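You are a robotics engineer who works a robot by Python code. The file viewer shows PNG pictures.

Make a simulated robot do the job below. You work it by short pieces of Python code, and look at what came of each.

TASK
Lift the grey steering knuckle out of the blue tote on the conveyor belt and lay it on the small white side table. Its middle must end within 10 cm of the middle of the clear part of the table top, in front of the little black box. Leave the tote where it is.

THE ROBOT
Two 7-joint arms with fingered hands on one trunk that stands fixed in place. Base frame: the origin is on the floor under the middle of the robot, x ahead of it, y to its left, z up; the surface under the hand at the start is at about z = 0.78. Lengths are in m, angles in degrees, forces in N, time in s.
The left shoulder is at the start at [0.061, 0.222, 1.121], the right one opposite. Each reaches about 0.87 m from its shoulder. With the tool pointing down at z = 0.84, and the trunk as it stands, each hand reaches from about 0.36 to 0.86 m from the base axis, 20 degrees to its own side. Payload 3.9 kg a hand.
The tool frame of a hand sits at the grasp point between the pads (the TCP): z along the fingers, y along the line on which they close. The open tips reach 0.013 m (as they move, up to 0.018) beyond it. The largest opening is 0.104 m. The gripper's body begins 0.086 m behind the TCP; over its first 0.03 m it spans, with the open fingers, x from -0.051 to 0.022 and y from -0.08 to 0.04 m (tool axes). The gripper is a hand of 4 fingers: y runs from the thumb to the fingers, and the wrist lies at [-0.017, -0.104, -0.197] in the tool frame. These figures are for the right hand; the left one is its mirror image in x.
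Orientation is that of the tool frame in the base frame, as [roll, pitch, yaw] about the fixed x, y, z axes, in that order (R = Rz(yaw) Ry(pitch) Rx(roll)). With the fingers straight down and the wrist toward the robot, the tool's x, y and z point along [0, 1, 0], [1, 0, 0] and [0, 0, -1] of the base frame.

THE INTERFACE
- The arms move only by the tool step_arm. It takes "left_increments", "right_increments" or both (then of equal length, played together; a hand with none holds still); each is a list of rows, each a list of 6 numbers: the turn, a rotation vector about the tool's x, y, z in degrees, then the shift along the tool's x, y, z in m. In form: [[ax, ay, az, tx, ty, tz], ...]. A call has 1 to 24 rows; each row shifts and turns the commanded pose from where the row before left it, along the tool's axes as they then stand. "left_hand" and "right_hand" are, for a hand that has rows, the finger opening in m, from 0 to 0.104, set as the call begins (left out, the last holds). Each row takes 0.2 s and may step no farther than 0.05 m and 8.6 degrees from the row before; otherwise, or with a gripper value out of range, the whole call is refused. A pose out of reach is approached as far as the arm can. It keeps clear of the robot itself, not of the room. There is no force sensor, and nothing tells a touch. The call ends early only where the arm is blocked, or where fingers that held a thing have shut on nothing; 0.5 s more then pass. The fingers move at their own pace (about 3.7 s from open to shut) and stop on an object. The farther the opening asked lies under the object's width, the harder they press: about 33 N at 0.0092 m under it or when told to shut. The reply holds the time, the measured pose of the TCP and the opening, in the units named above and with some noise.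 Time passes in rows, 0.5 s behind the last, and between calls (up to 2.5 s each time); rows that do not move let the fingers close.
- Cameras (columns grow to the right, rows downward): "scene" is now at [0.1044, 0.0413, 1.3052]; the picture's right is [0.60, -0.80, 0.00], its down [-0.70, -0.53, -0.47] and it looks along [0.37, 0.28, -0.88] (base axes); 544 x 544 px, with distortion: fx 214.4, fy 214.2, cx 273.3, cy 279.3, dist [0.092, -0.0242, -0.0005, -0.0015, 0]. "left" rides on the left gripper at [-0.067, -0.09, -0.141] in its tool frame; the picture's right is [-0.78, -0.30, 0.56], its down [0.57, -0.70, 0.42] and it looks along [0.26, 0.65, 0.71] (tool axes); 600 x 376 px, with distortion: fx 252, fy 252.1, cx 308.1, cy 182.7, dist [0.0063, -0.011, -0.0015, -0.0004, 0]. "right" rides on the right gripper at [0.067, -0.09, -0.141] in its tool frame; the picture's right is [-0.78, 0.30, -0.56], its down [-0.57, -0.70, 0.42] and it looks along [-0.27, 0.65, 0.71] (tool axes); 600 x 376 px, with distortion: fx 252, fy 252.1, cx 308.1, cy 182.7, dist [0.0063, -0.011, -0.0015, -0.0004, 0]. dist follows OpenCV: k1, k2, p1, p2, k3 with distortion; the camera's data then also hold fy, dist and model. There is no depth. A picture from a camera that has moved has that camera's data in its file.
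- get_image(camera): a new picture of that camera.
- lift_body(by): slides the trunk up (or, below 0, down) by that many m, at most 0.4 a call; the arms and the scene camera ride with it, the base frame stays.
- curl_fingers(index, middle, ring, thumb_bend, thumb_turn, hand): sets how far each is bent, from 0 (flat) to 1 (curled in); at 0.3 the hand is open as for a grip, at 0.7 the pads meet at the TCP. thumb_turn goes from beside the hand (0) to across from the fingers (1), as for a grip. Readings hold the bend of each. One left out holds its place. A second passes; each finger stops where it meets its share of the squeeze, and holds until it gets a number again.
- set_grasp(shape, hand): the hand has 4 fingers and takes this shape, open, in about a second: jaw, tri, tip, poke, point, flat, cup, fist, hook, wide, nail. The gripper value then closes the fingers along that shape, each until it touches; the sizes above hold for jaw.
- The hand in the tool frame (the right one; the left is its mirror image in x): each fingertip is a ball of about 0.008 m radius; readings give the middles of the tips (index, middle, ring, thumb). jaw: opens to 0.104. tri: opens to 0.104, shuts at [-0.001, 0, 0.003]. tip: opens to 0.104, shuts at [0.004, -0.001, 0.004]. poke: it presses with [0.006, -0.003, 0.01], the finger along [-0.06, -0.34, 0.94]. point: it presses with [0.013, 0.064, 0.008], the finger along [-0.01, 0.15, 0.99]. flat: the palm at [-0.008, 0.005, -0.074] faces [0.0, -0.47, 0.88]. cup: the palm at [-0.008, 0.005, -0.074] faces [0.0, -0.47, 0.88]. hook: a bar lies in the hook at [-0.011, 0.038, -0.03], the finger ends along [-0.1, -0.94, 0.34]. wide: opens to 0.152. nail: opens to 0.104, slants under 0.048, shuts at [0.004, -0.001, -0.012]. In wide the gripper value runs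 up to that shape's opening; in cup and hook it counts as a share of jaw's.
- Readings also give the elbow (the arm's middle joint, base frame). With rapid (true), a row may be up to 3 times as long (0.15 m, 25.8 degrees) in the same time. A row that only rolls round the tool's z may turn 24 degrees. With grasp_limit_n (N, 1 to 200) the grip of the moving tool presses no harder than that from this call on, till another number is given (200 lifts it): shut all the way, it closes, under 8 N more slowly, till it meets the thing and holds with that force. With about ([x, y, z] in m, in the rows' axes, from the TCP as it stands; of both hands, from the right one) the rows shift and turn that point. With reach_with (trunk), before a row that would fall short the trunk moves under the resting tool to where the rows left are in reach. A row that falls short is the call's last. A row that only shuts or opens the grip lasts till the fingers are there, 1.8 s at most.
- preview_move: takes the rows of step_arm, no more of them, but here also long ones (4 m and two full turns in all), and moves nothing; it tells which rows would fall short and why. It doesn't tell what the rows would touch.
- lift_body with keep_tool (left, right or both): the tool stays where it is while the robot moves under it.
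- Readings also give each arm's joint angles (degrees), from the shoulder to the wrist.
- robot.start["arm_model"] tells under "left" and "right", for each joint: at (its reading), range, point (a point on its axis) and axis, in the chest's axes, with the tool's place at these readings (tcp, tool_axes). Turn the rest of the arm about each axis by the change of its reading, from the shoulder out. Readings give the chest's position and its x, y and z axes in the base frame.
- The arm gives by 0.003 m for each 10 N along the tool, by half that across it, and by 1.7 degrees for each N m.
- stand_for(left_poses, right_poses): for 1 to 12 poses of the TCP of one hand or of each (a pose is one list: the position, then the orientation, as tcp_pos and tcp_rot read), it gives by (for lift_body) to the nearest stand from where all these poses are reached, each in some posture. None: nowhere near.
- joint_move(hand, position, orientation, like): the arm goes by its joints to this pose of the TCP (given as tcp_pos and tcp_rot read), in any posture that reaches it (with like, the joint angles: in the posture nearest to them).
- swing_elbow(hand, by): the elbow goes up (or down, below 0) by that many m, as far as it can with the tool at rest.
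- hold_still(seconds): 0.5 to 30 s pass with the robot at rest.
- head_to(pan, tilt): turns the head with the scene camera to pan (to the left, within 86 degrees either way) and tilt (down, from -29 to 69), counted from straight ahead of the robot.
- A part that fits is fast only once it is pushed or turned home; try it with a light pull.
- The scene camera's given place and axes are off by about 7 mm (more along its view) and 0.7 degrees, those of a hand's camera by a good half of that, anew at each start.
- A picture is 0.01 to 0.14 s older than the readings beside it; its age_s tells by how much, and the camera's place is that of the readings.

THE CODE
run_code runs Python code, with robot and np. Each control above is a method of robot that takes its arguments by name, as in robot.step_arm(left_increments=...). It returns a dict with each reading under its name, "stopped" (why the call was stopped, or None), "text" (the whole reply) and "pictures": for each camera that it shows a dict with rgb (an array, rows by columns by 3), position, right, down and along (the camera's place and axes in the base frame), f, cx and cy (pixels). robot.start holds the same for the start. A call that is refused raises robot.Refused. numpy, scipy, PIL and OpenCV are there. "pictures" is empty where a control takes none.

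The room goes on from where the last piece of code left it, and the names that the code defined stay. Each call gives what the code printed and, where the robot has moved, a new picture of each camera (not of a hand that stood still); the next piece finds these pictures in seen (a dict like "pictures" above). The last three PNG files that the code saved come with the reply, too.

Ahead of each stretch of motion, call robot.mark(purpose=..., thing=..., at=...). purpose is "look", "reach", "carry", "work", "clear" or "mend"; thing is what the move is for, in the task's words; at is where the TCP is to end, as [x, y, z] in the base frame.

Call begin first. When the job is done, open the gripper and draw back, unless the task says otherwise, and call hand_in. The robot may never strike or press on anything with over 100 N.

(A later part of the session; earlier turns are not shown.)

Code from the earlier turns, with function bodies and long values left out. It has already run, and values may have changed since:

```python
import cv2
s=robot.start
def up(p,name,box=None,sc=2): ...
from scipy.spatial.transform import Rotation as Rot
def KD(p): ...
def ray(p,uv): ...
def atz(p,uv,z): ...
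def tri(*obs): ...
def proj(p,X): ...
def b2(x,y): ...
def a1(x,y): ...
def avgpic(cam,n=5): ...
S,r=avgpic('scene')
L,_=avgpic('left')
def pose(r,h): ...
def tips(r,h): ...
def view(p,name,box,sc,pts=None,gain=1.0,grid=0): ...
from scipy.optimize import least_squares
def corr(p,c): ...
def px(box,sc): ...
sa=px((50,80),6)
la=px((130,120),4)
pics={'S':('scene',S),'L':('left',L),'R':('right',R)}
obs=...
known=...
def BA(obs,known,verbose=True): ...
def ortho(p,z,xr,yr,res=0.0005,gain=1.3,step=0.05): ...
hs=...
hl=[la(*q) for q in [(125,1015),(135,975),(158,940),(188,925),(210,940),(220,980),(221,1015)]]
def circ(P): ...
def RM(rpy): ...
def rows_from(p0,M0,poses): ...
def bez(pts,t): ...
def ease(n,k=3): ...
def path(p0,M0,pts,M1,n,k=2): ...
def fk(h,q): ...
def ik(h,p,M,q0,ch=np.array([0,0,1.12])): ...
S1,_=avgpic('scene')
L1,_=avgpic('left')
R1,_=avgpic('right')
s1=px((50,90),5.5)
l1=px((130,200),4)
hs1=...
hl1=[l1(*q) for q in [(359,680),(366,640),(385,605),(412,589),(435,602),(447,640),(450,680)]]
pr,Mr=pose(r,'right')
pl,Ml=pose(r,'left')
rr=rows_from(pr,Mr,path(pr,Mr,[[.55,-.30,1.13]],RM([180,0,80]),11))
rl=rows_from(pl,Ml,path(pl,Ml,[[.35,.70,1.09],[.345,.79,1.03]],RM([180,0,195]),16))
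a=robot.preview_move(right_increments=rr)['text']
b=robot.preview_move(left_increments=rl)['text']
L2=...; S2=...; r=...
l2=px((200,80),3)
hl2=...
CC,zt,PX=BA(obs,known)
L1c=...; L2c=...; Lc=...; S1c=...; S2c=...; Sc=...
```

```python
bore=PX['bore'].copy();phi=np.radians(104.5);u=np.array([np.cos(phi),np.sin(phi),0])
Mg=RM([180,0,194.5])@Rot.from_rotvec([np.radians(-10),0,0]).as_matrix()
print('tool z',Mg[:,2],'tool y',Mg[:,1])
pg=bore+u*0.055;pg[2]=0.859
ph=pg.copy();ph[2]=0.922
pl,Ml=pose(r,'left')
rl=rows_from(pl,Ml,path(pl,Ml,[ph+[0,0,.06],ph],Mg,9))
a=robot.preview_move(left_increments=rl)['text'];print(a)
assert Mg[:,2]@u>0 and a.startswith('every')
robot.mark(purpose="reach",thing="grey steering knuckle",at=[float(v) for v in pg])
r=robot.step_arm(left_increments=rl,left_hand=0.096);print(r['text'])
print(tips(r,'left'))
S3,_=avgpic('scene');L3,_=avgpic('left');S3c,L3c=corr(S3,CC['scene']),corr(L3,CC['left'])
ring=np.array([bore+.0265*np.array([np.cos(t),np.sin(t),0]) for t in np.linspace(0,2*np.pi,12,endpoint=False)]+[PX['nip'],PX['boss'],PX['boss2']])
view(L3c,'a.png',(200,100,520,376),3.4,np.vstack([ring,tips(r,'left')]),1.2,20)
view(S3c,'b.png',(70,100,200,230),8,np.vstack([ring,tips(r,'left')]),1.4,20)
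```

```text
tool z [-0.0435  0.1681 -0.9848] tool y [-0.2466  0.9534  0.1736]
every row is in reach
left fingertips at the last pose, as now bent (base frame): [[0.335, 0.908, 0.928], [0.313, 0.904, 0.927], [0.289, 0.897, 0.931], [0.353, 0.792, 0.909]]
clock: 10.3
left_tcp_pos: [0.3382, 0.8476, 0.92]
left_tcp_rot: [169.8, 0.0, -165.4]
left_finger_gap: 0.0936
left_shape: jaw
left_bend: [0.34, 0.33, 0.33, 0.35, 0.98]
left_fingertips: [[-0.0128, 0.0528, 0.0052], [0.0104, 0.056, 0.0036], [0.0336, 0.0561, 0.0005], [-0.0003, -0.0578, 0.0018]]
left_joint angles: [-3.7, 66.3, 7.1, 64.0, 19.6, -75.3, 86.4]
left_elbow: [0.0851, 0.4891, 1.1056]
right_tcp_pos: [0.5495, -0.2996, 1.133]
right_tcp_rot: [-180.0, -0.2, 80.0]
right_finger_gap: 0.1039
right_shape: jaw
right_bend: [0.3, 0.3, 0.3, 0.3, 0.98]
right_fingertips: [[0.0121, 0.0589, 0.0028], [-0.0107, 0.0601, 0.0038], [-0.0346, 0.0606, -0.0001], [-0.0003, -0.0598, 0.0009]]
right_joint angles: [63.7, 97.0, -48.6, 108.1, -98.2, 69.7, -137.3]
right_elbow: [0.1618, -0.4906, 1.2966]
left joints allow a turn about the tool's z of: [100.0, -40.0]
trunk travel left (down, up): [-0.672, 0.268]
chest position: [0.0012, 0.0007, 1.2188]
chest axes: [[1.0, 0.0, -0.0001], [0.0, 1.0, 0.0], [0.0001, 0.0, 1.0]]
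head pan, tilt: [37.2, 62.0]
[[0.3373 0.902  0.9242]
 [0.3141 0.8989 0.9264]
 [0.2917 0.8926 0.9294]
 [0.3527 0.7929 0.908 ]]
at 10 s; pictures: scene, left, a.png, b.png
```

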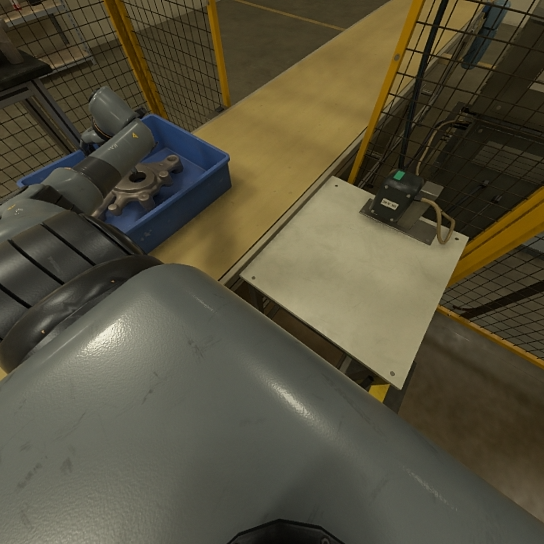

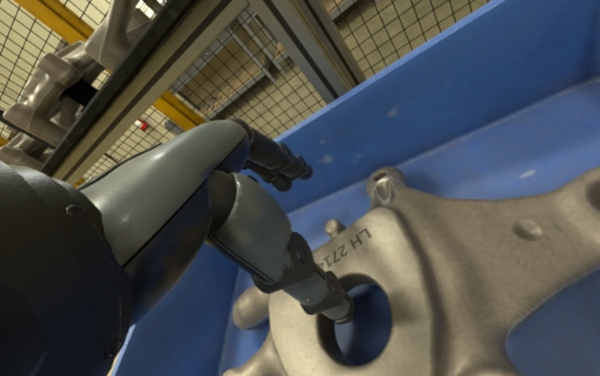

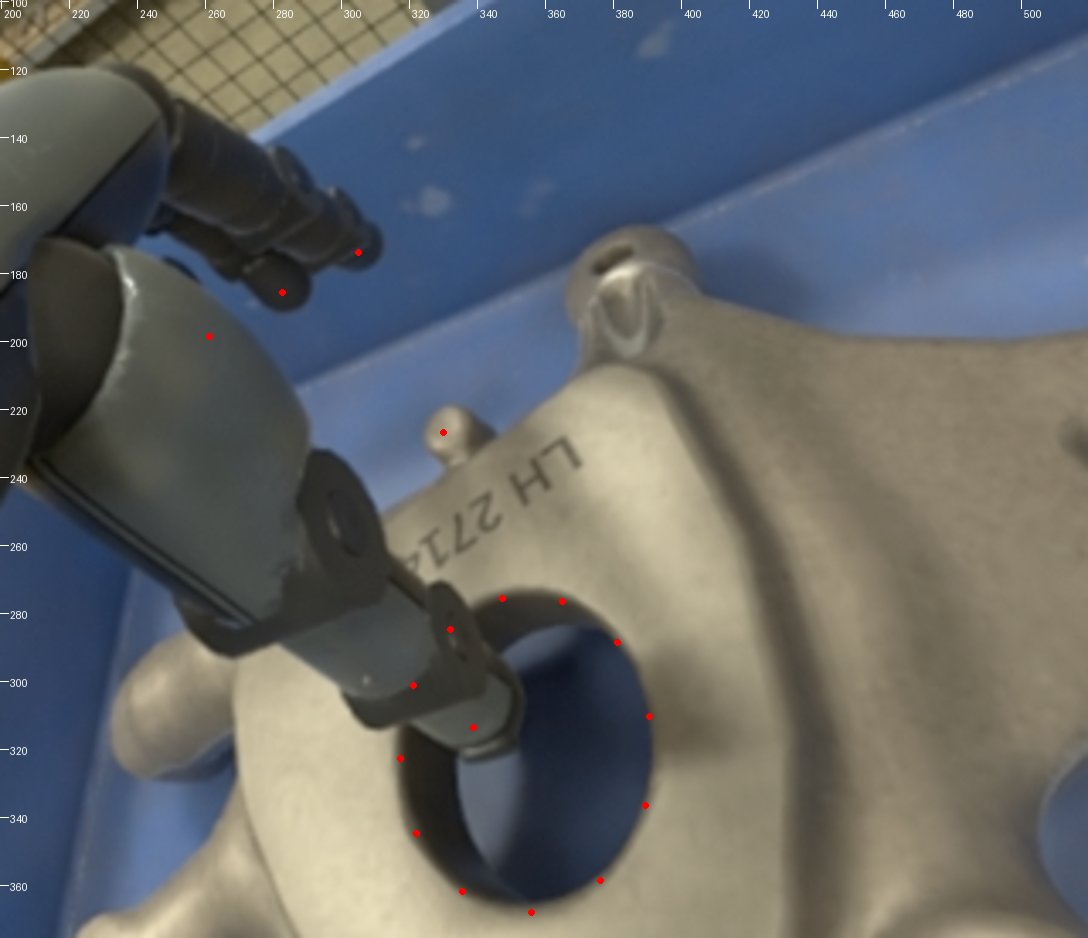

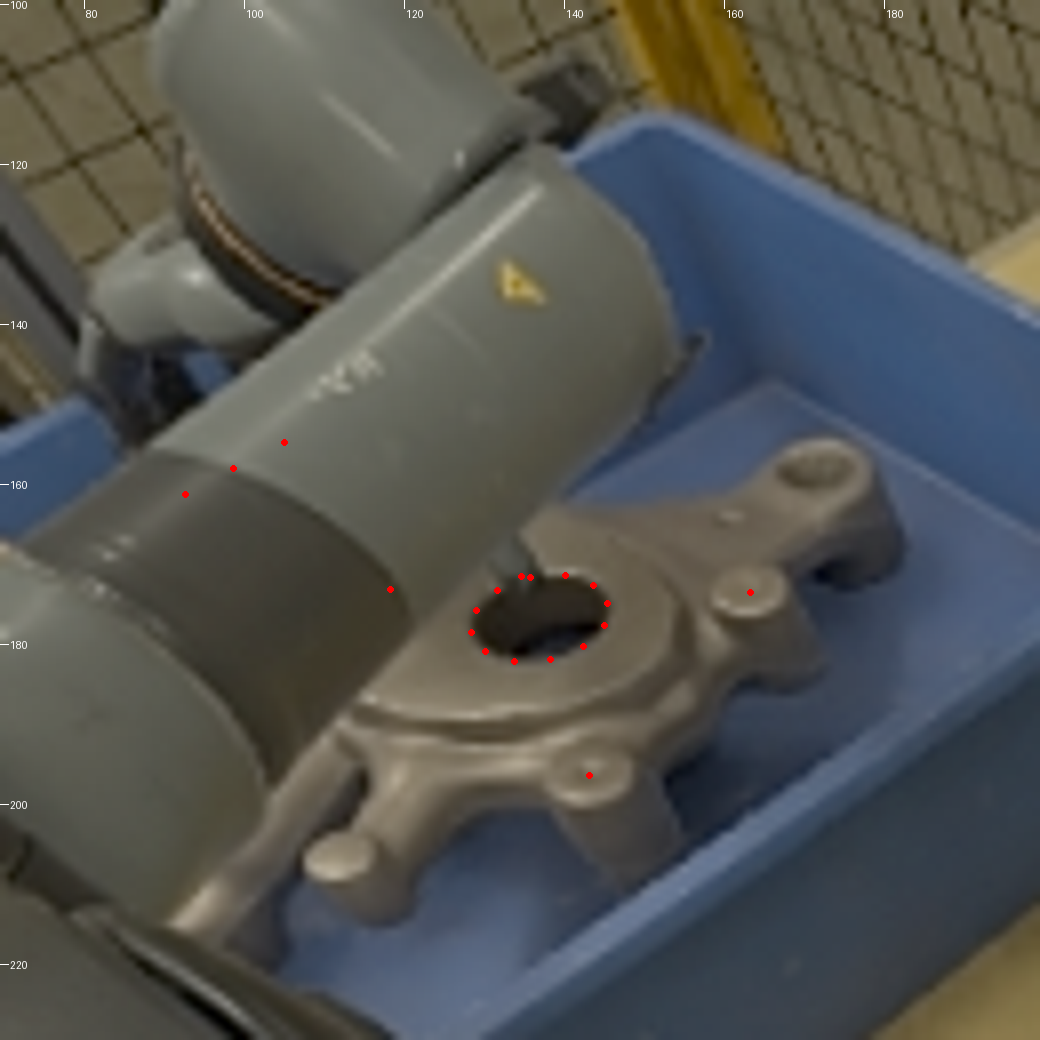

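```python
def brief(r):
    print(r['stopped'],r['clock'],r['left_tcp_pos'],r['left_tcp_rot'],r['left_finger_gap'],r['left_bend'],r['left_joint angles']);print(np.array(r['left_fingertips']))
cur=(ph.copy(),Mg.copy())
def go(pts,M,n,k=2,**kw):
    global cur,r
    ps=path(cur[0],cur[1],pts,M,n,k)
    r=robot.step_arm(left_increments=rows_from(cur[0],cur[1],ps),**kw);cur=ps[-1];brief(r);return r
pm=pg.copy();pm[2]=0.896
go([pm],Mg,3,0)
if r['stopped'] is None and abs(r['left_tcp_pos'][2]-0.896)<0.004 and abs(r['left_bend'][3]-0.35)<0.03:
    go([pg],Mg,4,1)
print(tips(r,'left'))
L4,_=avgpic('left');L4c=corr(L4,CC['left'])
view(L4c,'a.png',(200,100,520,376),3.4,np.vstack([ring,tips(r,'left')]),1.2,20)
```

```text
None 11.4 [0.3382, 0.8486, 0.8959] [169.8, 0.0, -165.4] 0.0936 [0.34, 0.33, 0.33, 0.35, 0.98] [-2.0, 64.4, 4.7, 60.8, 18.1, -72.5, 87.5]
[[-0.0128  0.0528  0.0052]
 [ 0.0104  0.056   0.0036]
 [ 0.0336  0.0561  0.0005]
 [-0.0003 -0.0578  0.0018]]
None 12.7 [0.3395, 0.8501, 0.8584] [169.8, 0.0, -165.4] 0.0936 [0.34, 0.33, 0.33, 0.35, 0.98] [0.7, 61.6, 1.3, 55.3, 15.9, -68.1, 89.1]
[[-0.0128  0.0528  0.0052]
 [ 0.0104  0.056   0.0036]
 [ 0.0336  0.0561  0.0005]
 [-0.0003 -0.0578  0.0018]]
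[[0.3386 0.9045 0.8626]
 [0.3154 0.9014 0.8648]
 [0.293  0.8951 0.8678]
 [0.354  0.7954 0.8464]]
at 13 s; pictures: scene, left, a.png
```

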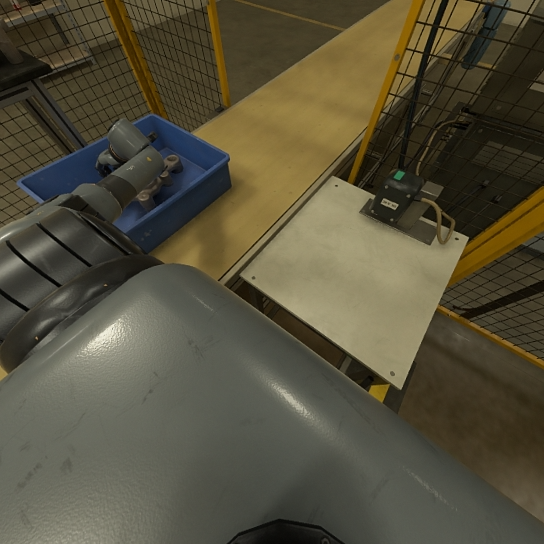

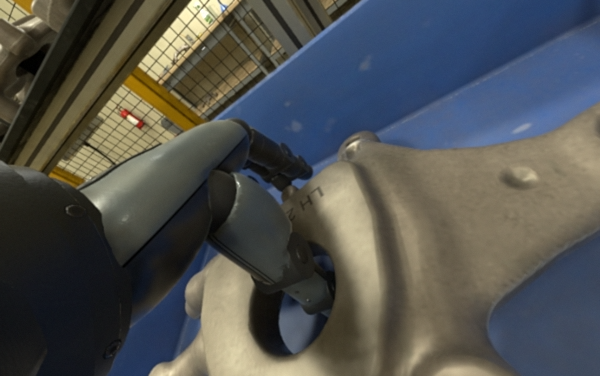

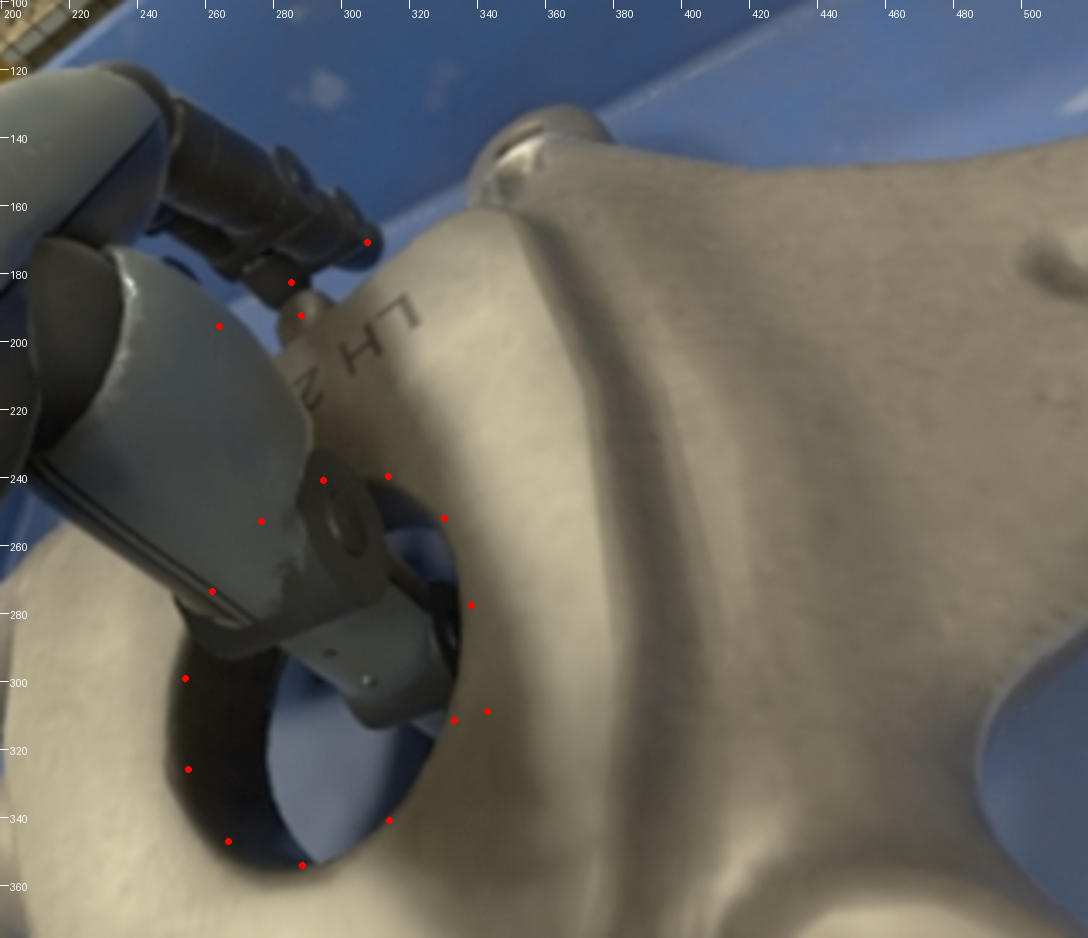

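```python
r=robot.step_arm(left_increments=[[0]*6],left_hand=0.0);brief(r);print(tips(r,'left'))
L5,_=avgpic('left');L5c=corr(L5,CC['left'])
view(L5c,'a.png',(200,100,520,376),3.4,np.vstack([ring,tips(r,'left')]),1.2,20)
```

```text
None 15.0 [0.3394, 0.8459, 0.8559] [169.1, -0.2, -165.7] 0.0612 [0.44, 0.44, 0.44, 0.53, 1.0] [0.2, 61.4, 1.0, 56.0, 15.0, -68.2, 90.0]
[[-0.0099  0.0388  0.0067]
 [ 0.0103  0.0415  0.0034]
 [ 0.0327  0.0414  0.    ]
 [-0.0006 -0.0272  0.0007]]
[[0.3393 0.8865 0.8566]
 [0.3192 0.8835 0.8604]
 [0.2977 0.8772 0.8638]
 [0.3465 0.8203 0.8501]]
at 15 s; pictures: scene, left, a.png
```

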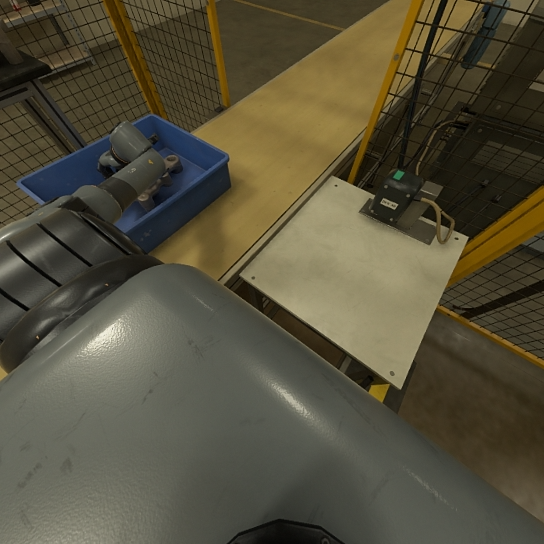

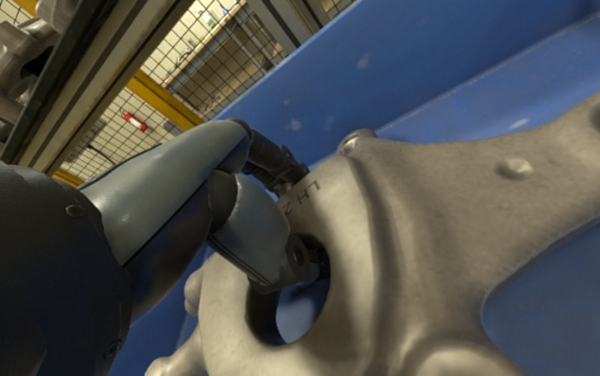

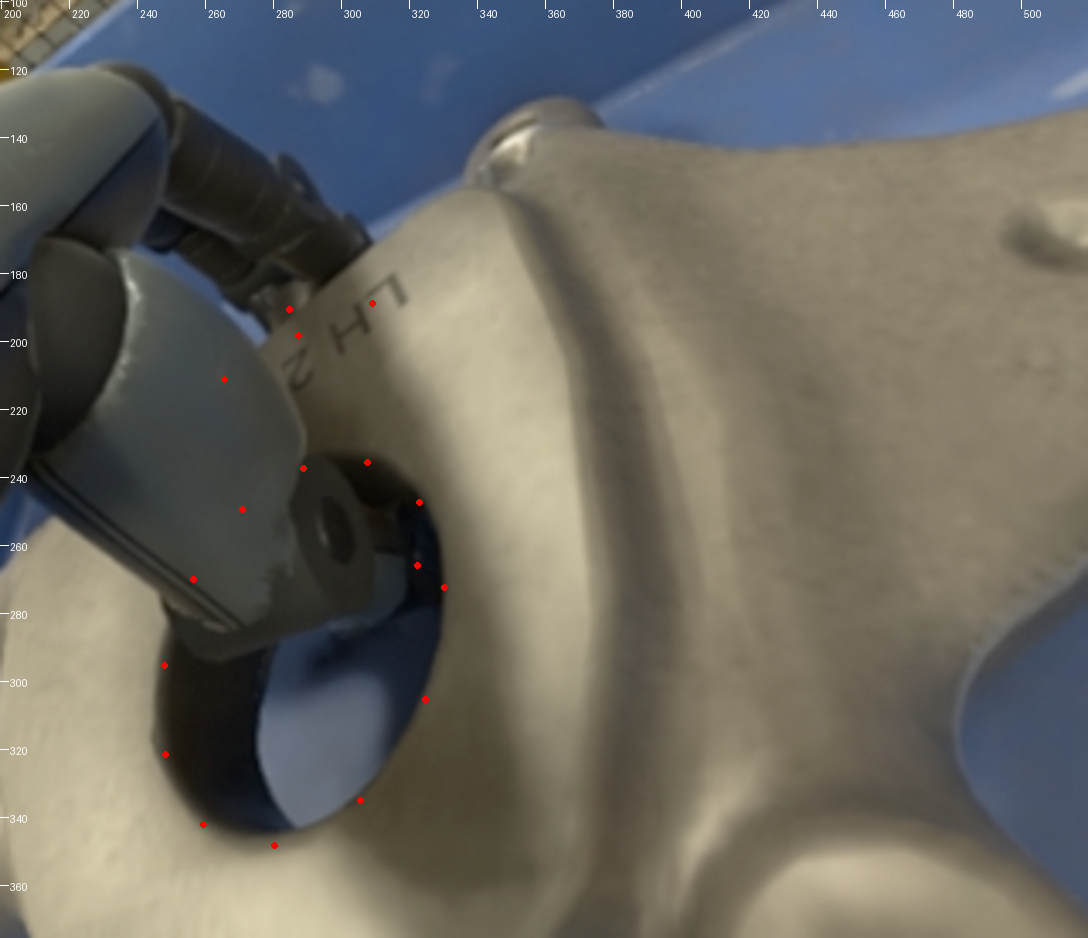

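```python
r5=r
robot.mark(purpose="carry",thing="grey steering knuckle",at=[float(pg[0]),float(pg[1]),1.04])
go([pg+[0,0,.04]],Mg,7,2)
L6,_=avgpic('left');L6c=corr(L6,CC['left']);S6,_=avgpic('scene');S6c=corr(S6,CC['scene'])
view(L6c,'a.png',(200,100,520,376),3.4,None,1.2,20)
view(S6c,'b.png',(70,100,200,230),8,None,1.4,20)
```

```text
None 17.1 [0.3388, 0.8513, 0.8921] [168.7, -0.7, -165.6] 0.0588 [0.43, 0.43, 0.45, 0.57, 1.0] [-2.8, 63.8, 5.4, 62.2, 16.1, -73.4, 88.0]
[[-0.0106  0.0399  0.0062]
 [ 0.0108  0.0433  0.0042]
 [ 0.0327  0.0414  0.    ]
 [-0.0004 -0.0287  0.0026]]
at 17 s; pictures: scene, right, left, a.png, b.png
```

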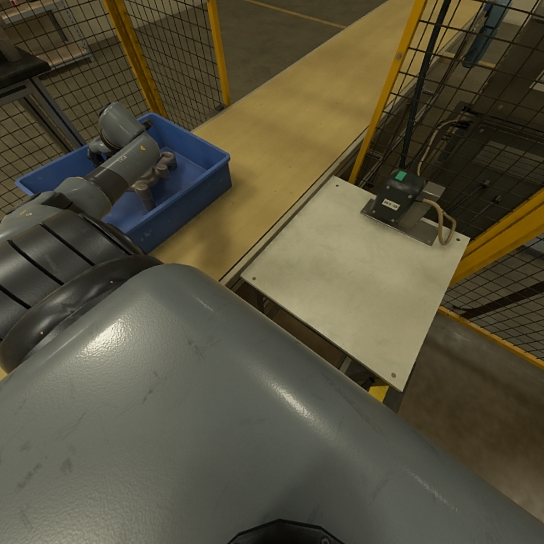

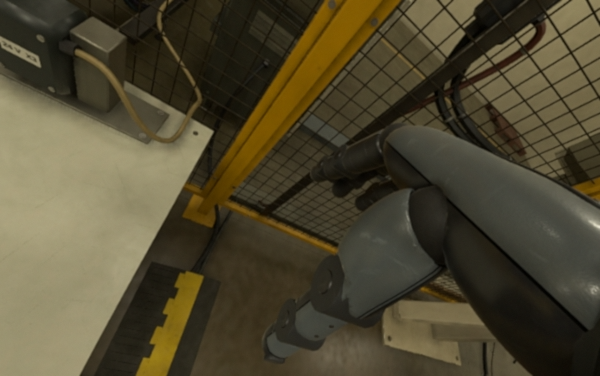

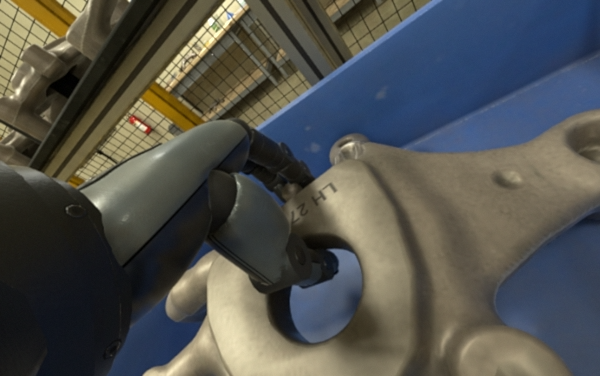

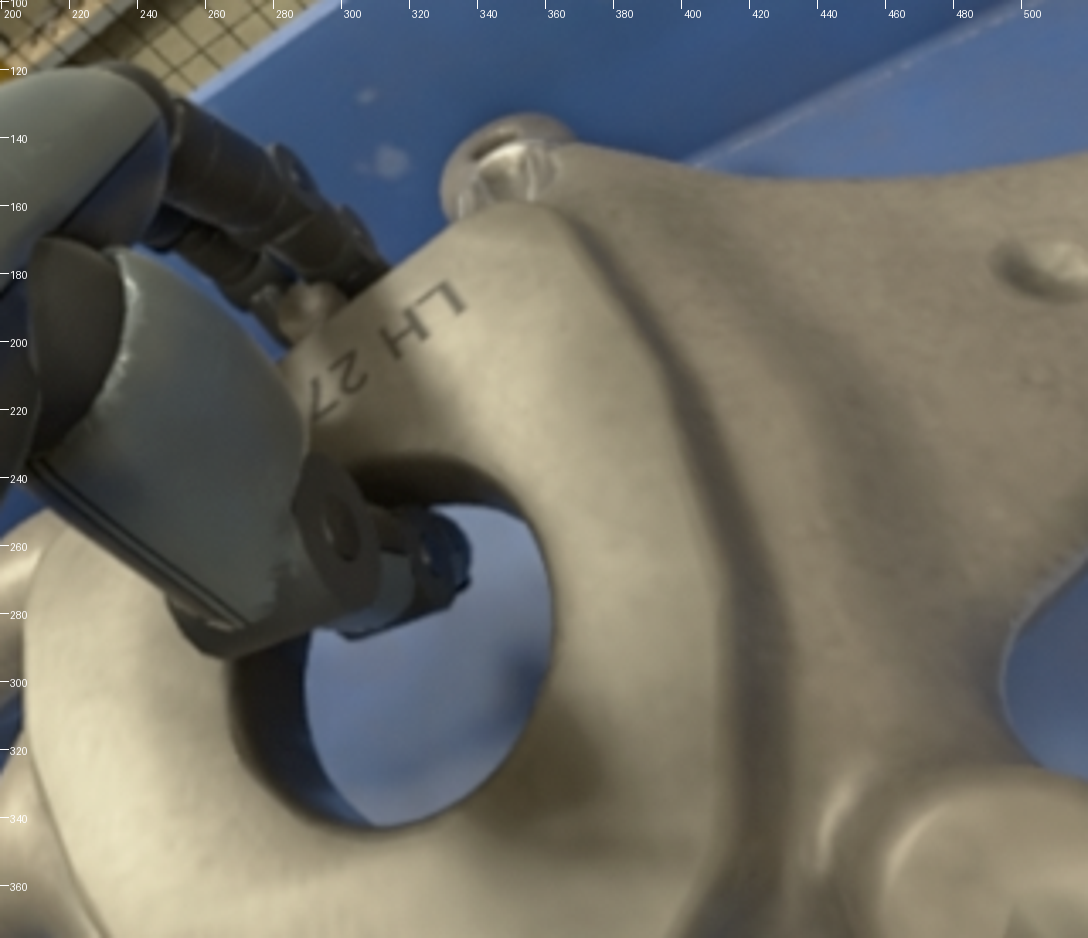

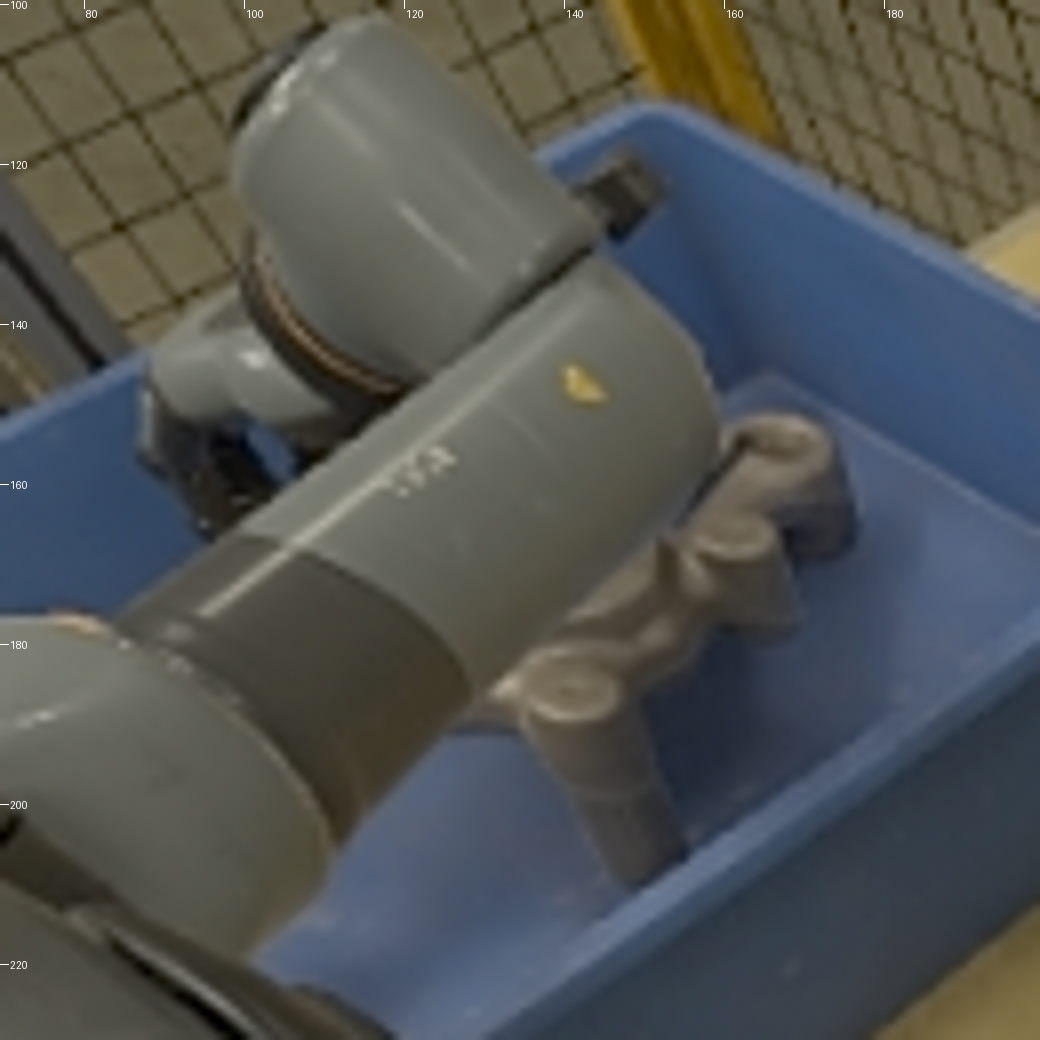

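```python
l3=px((200,100),3.4);s8=px((70,100),8)
KP={k:PX[k].copy() for k in ('nip','pip','boss','boss2','eye')}
KP['Lc']=tri((L2c,l2(569,401)),(L3c,l3(582,463)),(L4c,l3(419,321)))[0]
KP['H']=tri((L2c,l2(540,411)),(L3c,l3(531,473)),(L4c,l3(362,352)))[0]
print(KP['Lc'],KP['H'],atz(L3c,l3(582,463),bore[2]))
KP['Lc']=atz(L3c,l3(582,463),bore[2]);KP['H']=atz(L3c,l3(531,473),bore[2])
def kpose(ob,ringobs=(),x0=None):
    def f(x):
        Rk=Rot.from_rotvec(x[:3]).as_matrix();c=bore+x[3:];res=[]
        for p,n,uv in ob: res+=list(proj(p,Rk@(KP[n]-bore)+c)[0]-uv)
        for p,uv in ringobs:
            o,d=ray(p,uv);n=Rk[:,2];X=o+d*((c-o)@n)/(d@n);res.append((np.linalg.norm(X-c)-.0265)*1500)
        return res
    o=least_squares(f,np.zeros(6) if x0 is None else x0,x_scale=[1,1,1,.1,.1,.1])
    print('rot',Rot.from_rotvec(o.x[:3]).as_euler('xyz',degrees=True),'bore',bore+o.x[3:],'rms',np.sqrt(np.mean(o.fun**2)));return o.x
feet=np.array([[.3065,.714,.808],[.5165,.841,.808],[.178,.825,.808]])
print('left foot',atz(S1c,s1(272,706),.808),'eye foot',atz(S2c,s8(860,555),.808))
x5=kpose([(L5c,'Lc',l3(407,300)),(L5c,'H',l3(351,330)),(L5c,'pip',(516,167)),(L5c,'nip',l3(290,302))],[(L5c,l3(*q)) for q in [(155,740),(190,805),(265,833),(350,800),(415,715),(443,600),(425,510),(360,457)]])
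x6=kpose([(L6c,'Lc',l3(466,308)),(L6c,'H',l3(404,337)),(L6c,'pip',(509,178.5)),(L6c,'nip',l3(303,313)),(S6c,'boss2',s8(570,693)),(S6c,'boss',s8(733,537)),(S6c,'eye',s8(776,439))],[(L6c,l3(*q)) for q in [(230,720),(275,790),(380,828),(470,795),(535,710),(554,610),(530,515),(470,463),(400,455)]],x5)
def kpts(x,P): return (P-bore)@Rot.from_rotvec(x[:3]).as_matrix().T+bore+x[3:]
print(kpts(x6,feet))
```

```text
[0.3735 0.8435 0.8927] [0.3609 0.8442 0.8917] [0.373  0.8462 0.8894]
left foot [0.1809 0.8417 0.808 ] eye foot [0.5172 0.8361 0.808 ]
rot [-0.232  -0.5907 -0.0565] bore [0.3512 0.7952 0.8906] rms 1.0934763533183014
rot [1.7877 8.5523 5.24  ] bore [0.3604 0.8004 0.9146] rms 0.8968562824432413
[[0.3115 0.717  0.8382]
 [0.5072 0.8625 0.8109]
 [0.1753 0.816  0.8607]]
at 17 s; pictures: none, as the robot has not moved
```

```python
print(r5['chest position'],r5['chest axes'],r['chest position'],r['chest axes'])
r6=r
go([pg+[0,0,.065]],Mg,5,1)
print(r['chest position'],r['chest axes'])
L7,_=avgpic('left');L7c=corr(L7,CC['left']);S7,_=avgpic('scene');S7c=corr(S7,CC['scene'])
view(L7c,'a.png',(200,100,520,376),3.4,None,1.2,20)
view(S7c,'b.png',(70,100,200,230),8,None,1.4,20)
```

```text
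[0.0016, 0.0002, 1.2187] [[1.0, -0.0011, -0.0005], [0.0011, 1.0, 0.0005], [0.0005, -0.0005, 1.0]] [0.003, 0.0066, 1.2201] [[1.0, -0.0001, -0.0024], [0.0, 1.0, -0.0057], [0.0024, 0.0057, 1.0]]
None 19.0 [0.3394, 0.8506, 0.915] [170.3, -0.4, -165.7] 0.0587 [0.43, 0.43, 0.45, 0.58, 1.0] [-4.0, 65.8, 8.2, 64.8, 19.2, -75.9, 85.7]
[[-0.0101  0.0402  0.0062]
 [ 0.0108  0.0433  0.0042]
 [ 0.0331  0.0401  0.0001]
 [-0.001  -0.0296  0.0029]]
[0.0036, 0.0063, 1.2187] [[1.0, 0.0001, -0.0025], [-0.0001, 1.0, -0.0059], [0.0025, 0.0059, 1.0]]
at 19 s; pictures: scene, left, a.png, b.png
```

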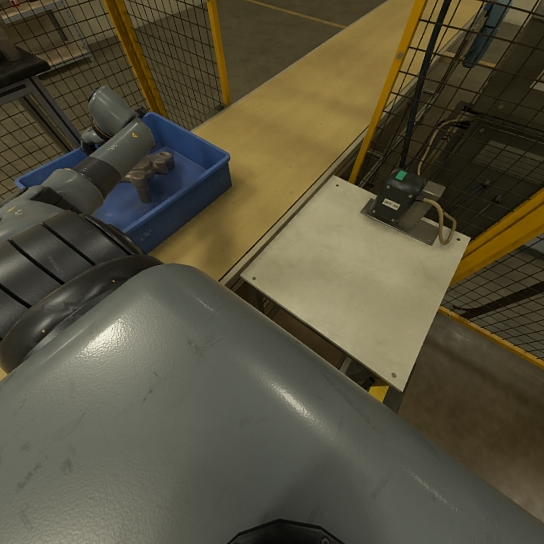

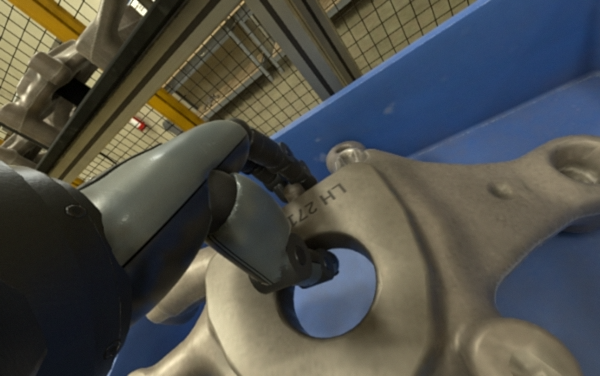

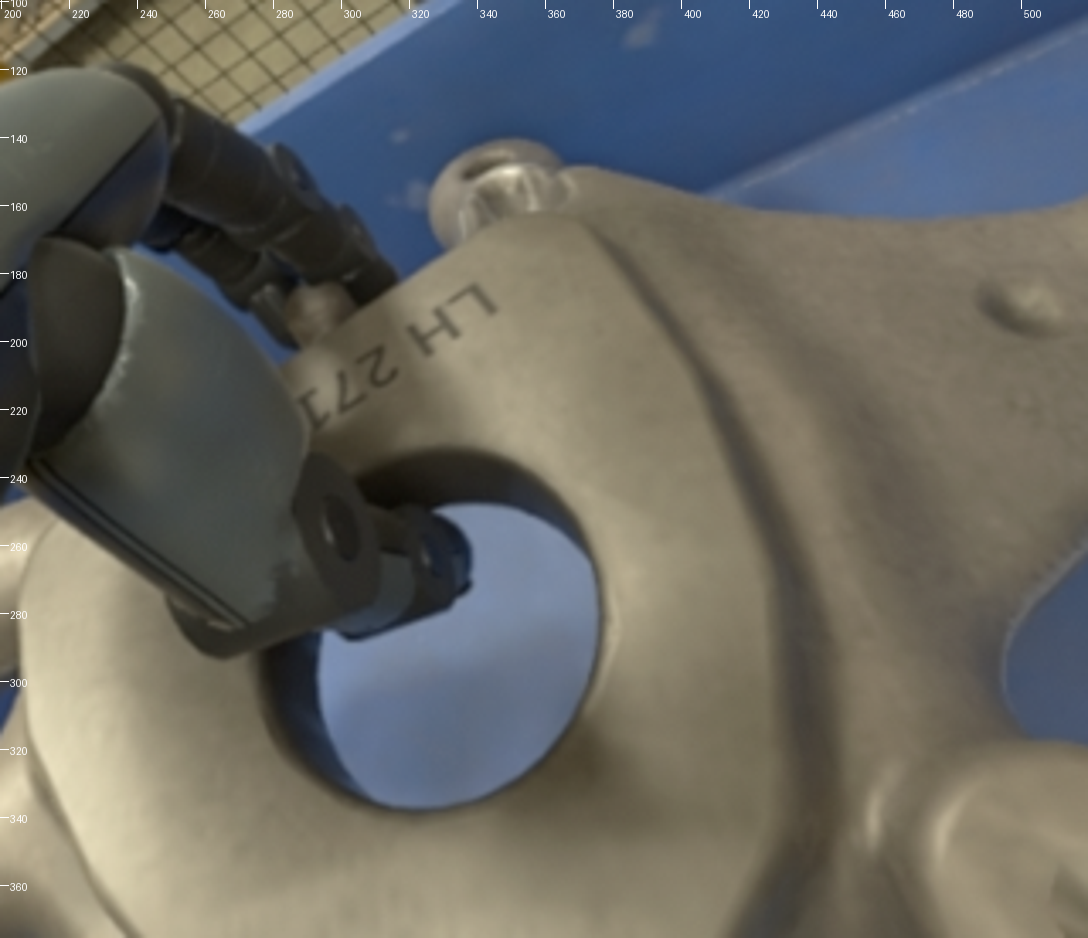

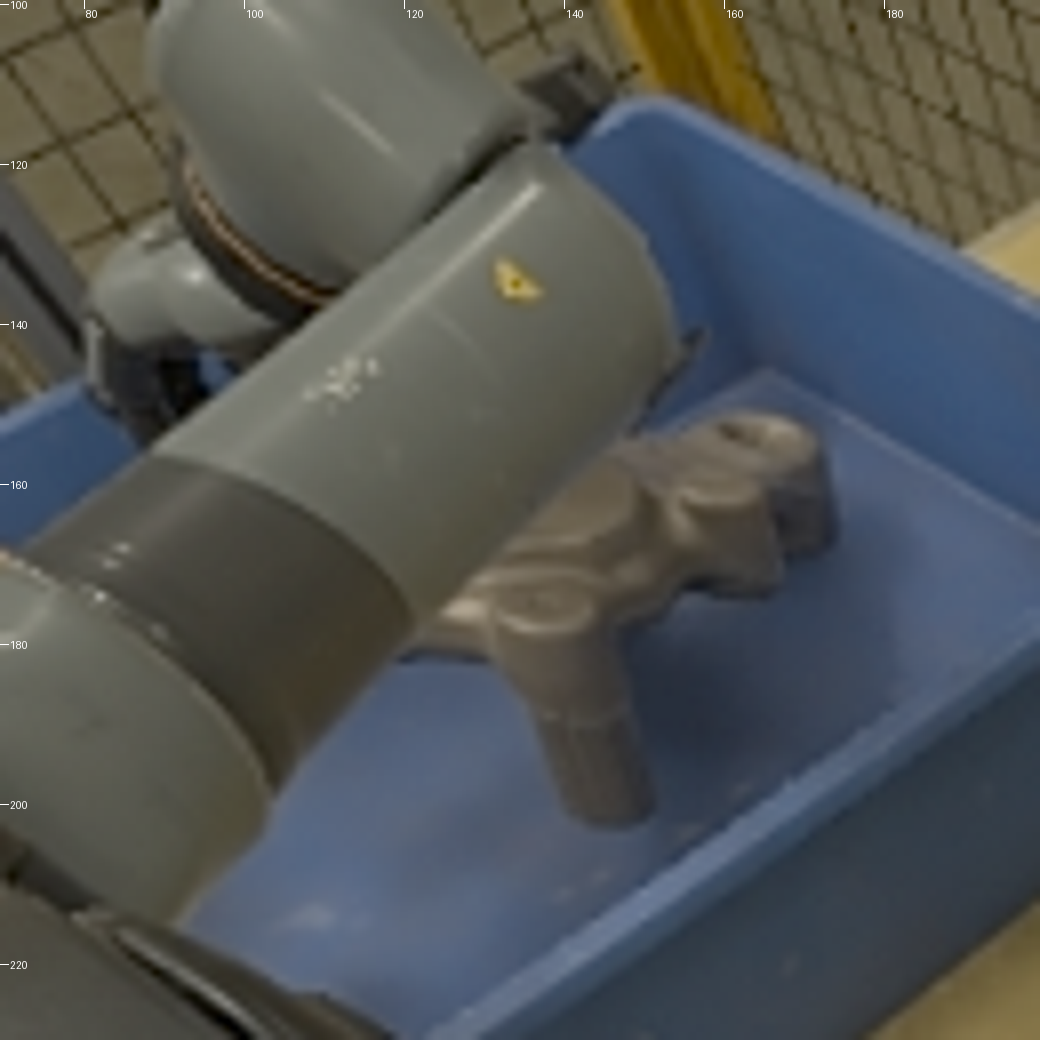

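```python
r7=r
x7=kpose([(L7c,'Lc',l3(498,309)),(L7c,'H',l3(434,335)),(L7c,'pip',l3(1026,305)),(L7c,'nip',l3(314,313)),(L7c,'eye',(579,162)),(S7c,'boss2',s8(543,608)),(S7c,'boss',s8(721,492)),(S7c,'eye',s8(762,435))],[(L7c,l3(*q)) for q in [(258,680),(300,765),(410,812),(510,785),(580,710),(605,610),(575,515),(510,462),(440,447),(370,470)]],x6)
print(kpts(x7,feet))
for x,rr_ in ((x5,r5),(x6,r6),(x7,r7)):
    Rk=Rot.from_rotvec(x[:3]).as_matrix()
    print((tips(rr_,'left')-bore-x[3:])@Rk+bore)
```

```text
rot [ 0.3506 15.7031  7.6135] bore [0.3657 0.8026 0.9353] rms 1.1966182955634013
[[0.3121 0.7141 0.8684]
 [0.4958 0.8668 0.8123]
 [0.1749 0.8077 0.9038]]
[[0.3385 0.8865 0.8559]
 [0.3185 0.8834 0.8599]
 [0.297  0.8772 0.8635]
 [0.3458 0.8203 0.849 ]]
[[0.3413 0.8885 0.8639]
 [0.3196 0.888  0.8636]
 [0.2981 0.8819 0.8646]
 [0.3434 0.8195 0.8565]]
[[0.3423 0.8876 0.866 ]
 [0.3213 0.8879 0.8629]
 [0.2995 0.8814 0.8606]
 [0.3436 0.8176 0.8581]]
at 19 s; pictures: none, as the robot has not moved
```

```python
M8=Rot.from_rotvec(-np.radians(5)*u).as_matrix()@Mg
go([pg+[0,0,.078]],M8,5,1)
print(r['chest position'],r['chest axes'])
L8,_=avgpic('left');L8c=corr(L8,CC['left']);S8,_=avgpic('scene');S8c=corr(S8,CC['scene'])
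view(L8c,'a.png',(200,100,520,376),3.4,None,1.2,20)
view(S8c,'b.png',(70,100,200,230),8,None,1.4,20)
```

```text
None 20.6 [0.339, 0.8513, 0.9272] [170.2, 5.0, -165.5] 0.0583 [0.43, 0.42, 0.44, 0.6, 1.0] [-8.8, 65.3, 13.5, 69.4, 19.0, -74.2, 88.5]
[[-0.0094  0.0401  0.0057]
 [ 0.0111  0.0442  0.0047]
 [ 0.0333  0.0423 -0.0003]
 [ 0.0015 -0.0296  0.0038]]
[0.0037, 0.0063, 1.2185] [[1.0, 0.0, -0.0027], [0.0, 1.0, -0.0059], [0.0027, 0.0059, 1.0]]
at 21 s; pictures: scene, left, a.png, b.png
```

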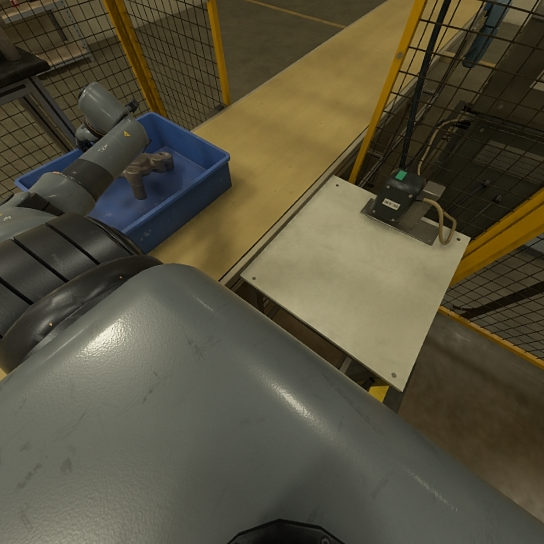

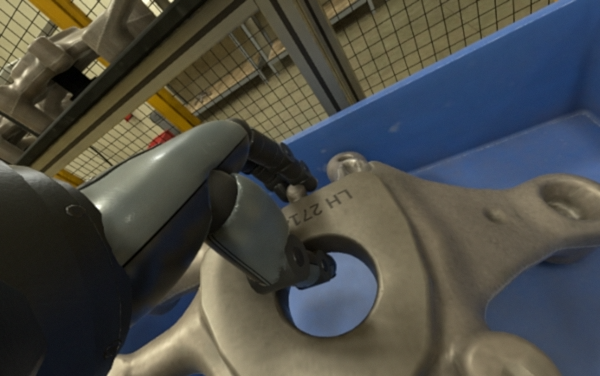

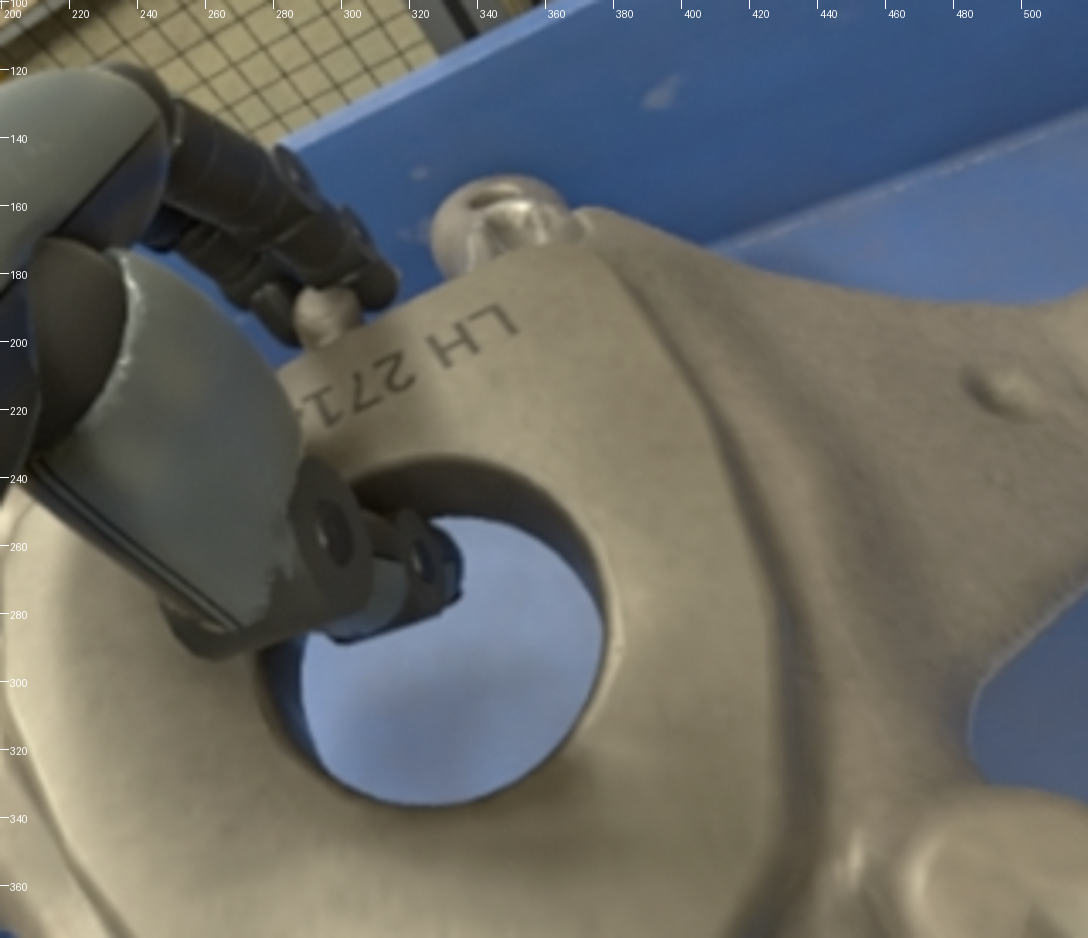

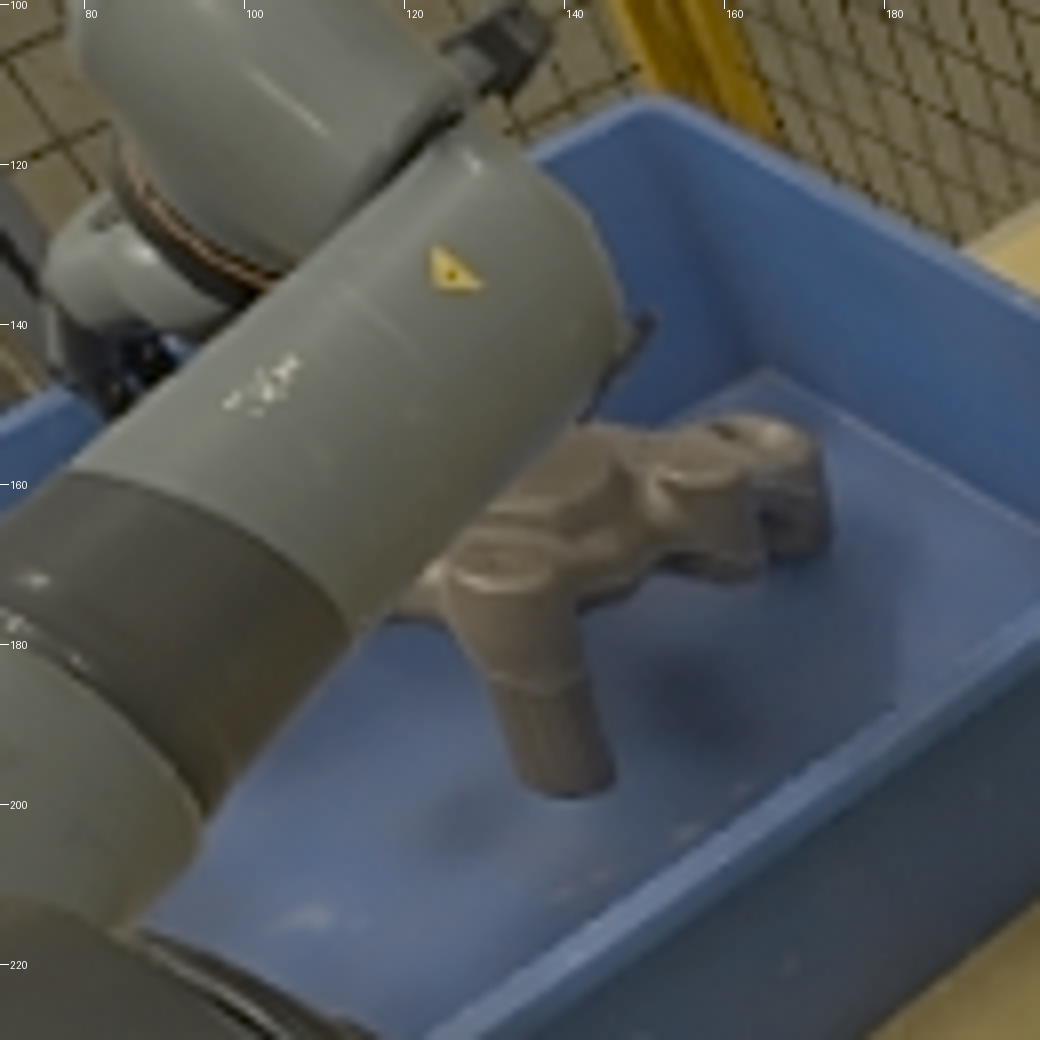

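```python
r8=r
x8=kpose([(L8c,'Lc',l3(518,332)),(L8c,'H',l3(454,351)),(L8c,'pip',l3(1003,390)),(L8c,'nip',l3(324,316)),(L8c,'eye',(565,197)),(S8c,'boss2',s8(502,565)),(S8c,'boss',s8(701,470)),(S8c,'eye',s8(760,436))],[(L8c,l3(*q)) for q in [(256,680),(305,765),(420,808),(515,783),(585,712),(608,620),(578,525),(512,471),(440,454),(370,470)]],x7)
print(kpts(x8,feet))
for x,rr_ in ((x7,r7),(x8,r8)):
    Rk=Rot.from_rotvec(x[:3]).as_matrix()
    print((tips(rr_,'left')-bore-x[3:])@Rk+bore)
# thumb joints in tool frame
def intool(p,rr_,uv,xp):
    P,M=pose(rr_,'left');o,d=ray(p,uv);o=M.T@(o-P);d=M.T@d;return o+d*(xp-o[0])/d[0]
print(intool(Lc,s,la(690,535),-.012),intool(Lc,s,la(820,680),-.009))
print(intool(L7c,r7,l3(340,530),-.012),intool(L7c,r7,l3(432,555),-.009))
print('index',intool(L7c,r7,l3(195,140),-.022),intool(L7c,r7,l3(292,175),-.021),intool(L7c,r7,l3(355,228),-.019))
```

```text
rot [-1.358  18.2258  5.5408] bore [0.3635 0.8044 0.9479] rms 1.3762054523532676
[[0.3048 0.7153 0.8863]
 [0.4901 0.8608 0.8177]
 [0.1718 0.8138 0.924 ]]
[[0.3423 0.8876 0.866 ]
 [0.3213 0.8879 0.8629]
 [0.2995 0.8814 0.8606]
 [0.3436 0.8176 0.8581]]
[[0.3406 0.8862 0.8685]
 [0.3207 0.8869 0.8619]
 [0.2992 0.8808 0.8574]
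 [0.3448 0.8167 0.8568]]
[-0.012  -0.0379 -0.0451] [-0.009  -0.0514 -0.017 ]
[-0.012  -0.0388 -0.0441] [-0.009  -0.034  -0.0096]
index [-0.022   0.0206 -0.0706] [-0.021   0.0399 -0.0366] [-0.019   0.0448 -0.0085]
at 21 s; pictures: none, as the robot has not moved
```

```python
go([pg+[0,0,.093]],M8,4,1)
r9=r
print(r['chest position'],r['chest axes'])
L9,_=avgpic('left');L9c=corr(L9,CC['left']);S9,_=avgpic('scene');S9c=corr(S9,CC['scene'])
def track(a,b,pts,w=25):
    g=lambda p:cv2.cvtColor(np.asarray(p['rgb'],np.uint8),cv2.COLOR_RGB2GRAY).astype(np.float32)
    A,B=g(a),g(b);out=[]
    for x,y in pts:
        t=cv2.getRectSubPix(A,(w,w),(x,y));s_=cv2.getRectSubPix(B,(w+40,w+40),(x,y))
        m=cv2.matchTemplate(cv2.resize(s_,None,fx=4,fy=4,interpolation=cv2.INTER_CUBIC),cv2.resize(t,None,fx=4,fy=4,interpolation=cv2.INTER_CUBIC),cv2.TM_CCOEFF_NORMED)
        _,v,_,l=cv2.minMaxLoc(m);out.append([l[0]/4-20,l[1]/4-20,round(v,2)])
    return np.array(out)
F8=[l3(518,332),l3(454,351),l3(1003,390),l3(324,316),(565,197)]
print(track(L8,L9,F8))
view(L9c,'a.png',(200,100,520,376),3.4,None,1.2,20)
view(S9c,'b.png',(70,100,200,230),8,None,1.4,20)
```

```text
None 21.8 [0.3403, 0.8512, 0.9426] [170.2, 5.0, -165.6] 0.0578 [0.43, 0.42, 0.44, 0.6, 1.0] [-9.6, 66.2, 15.1, 71.0, 19.8, -75.8, 87.7]
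[[-0.0094  0.0401  0.0057]
 [ 0.0111  0.0442  0.0047]
 [ 0.0333  0.0423 -0.0003]
 [ 0.0018 -0.03    0.0032]]
[0.0037, 0.0064, 1.2186] [[1.0, 0.0, -0.0026], [0.0, 1.0, -0.0059], [0.0026, 0.0059, 1.0]]
[[ 0.5   0.5   0.99]
 [ 0.5   0.5   1.  ]
 [-0.75  1.75  1.  ]
 [ 0.5   0.25  1.  ]
 [-1.25  3.    0.99]]
at 22 s; pictures: scene, left, a.png, b.png
```

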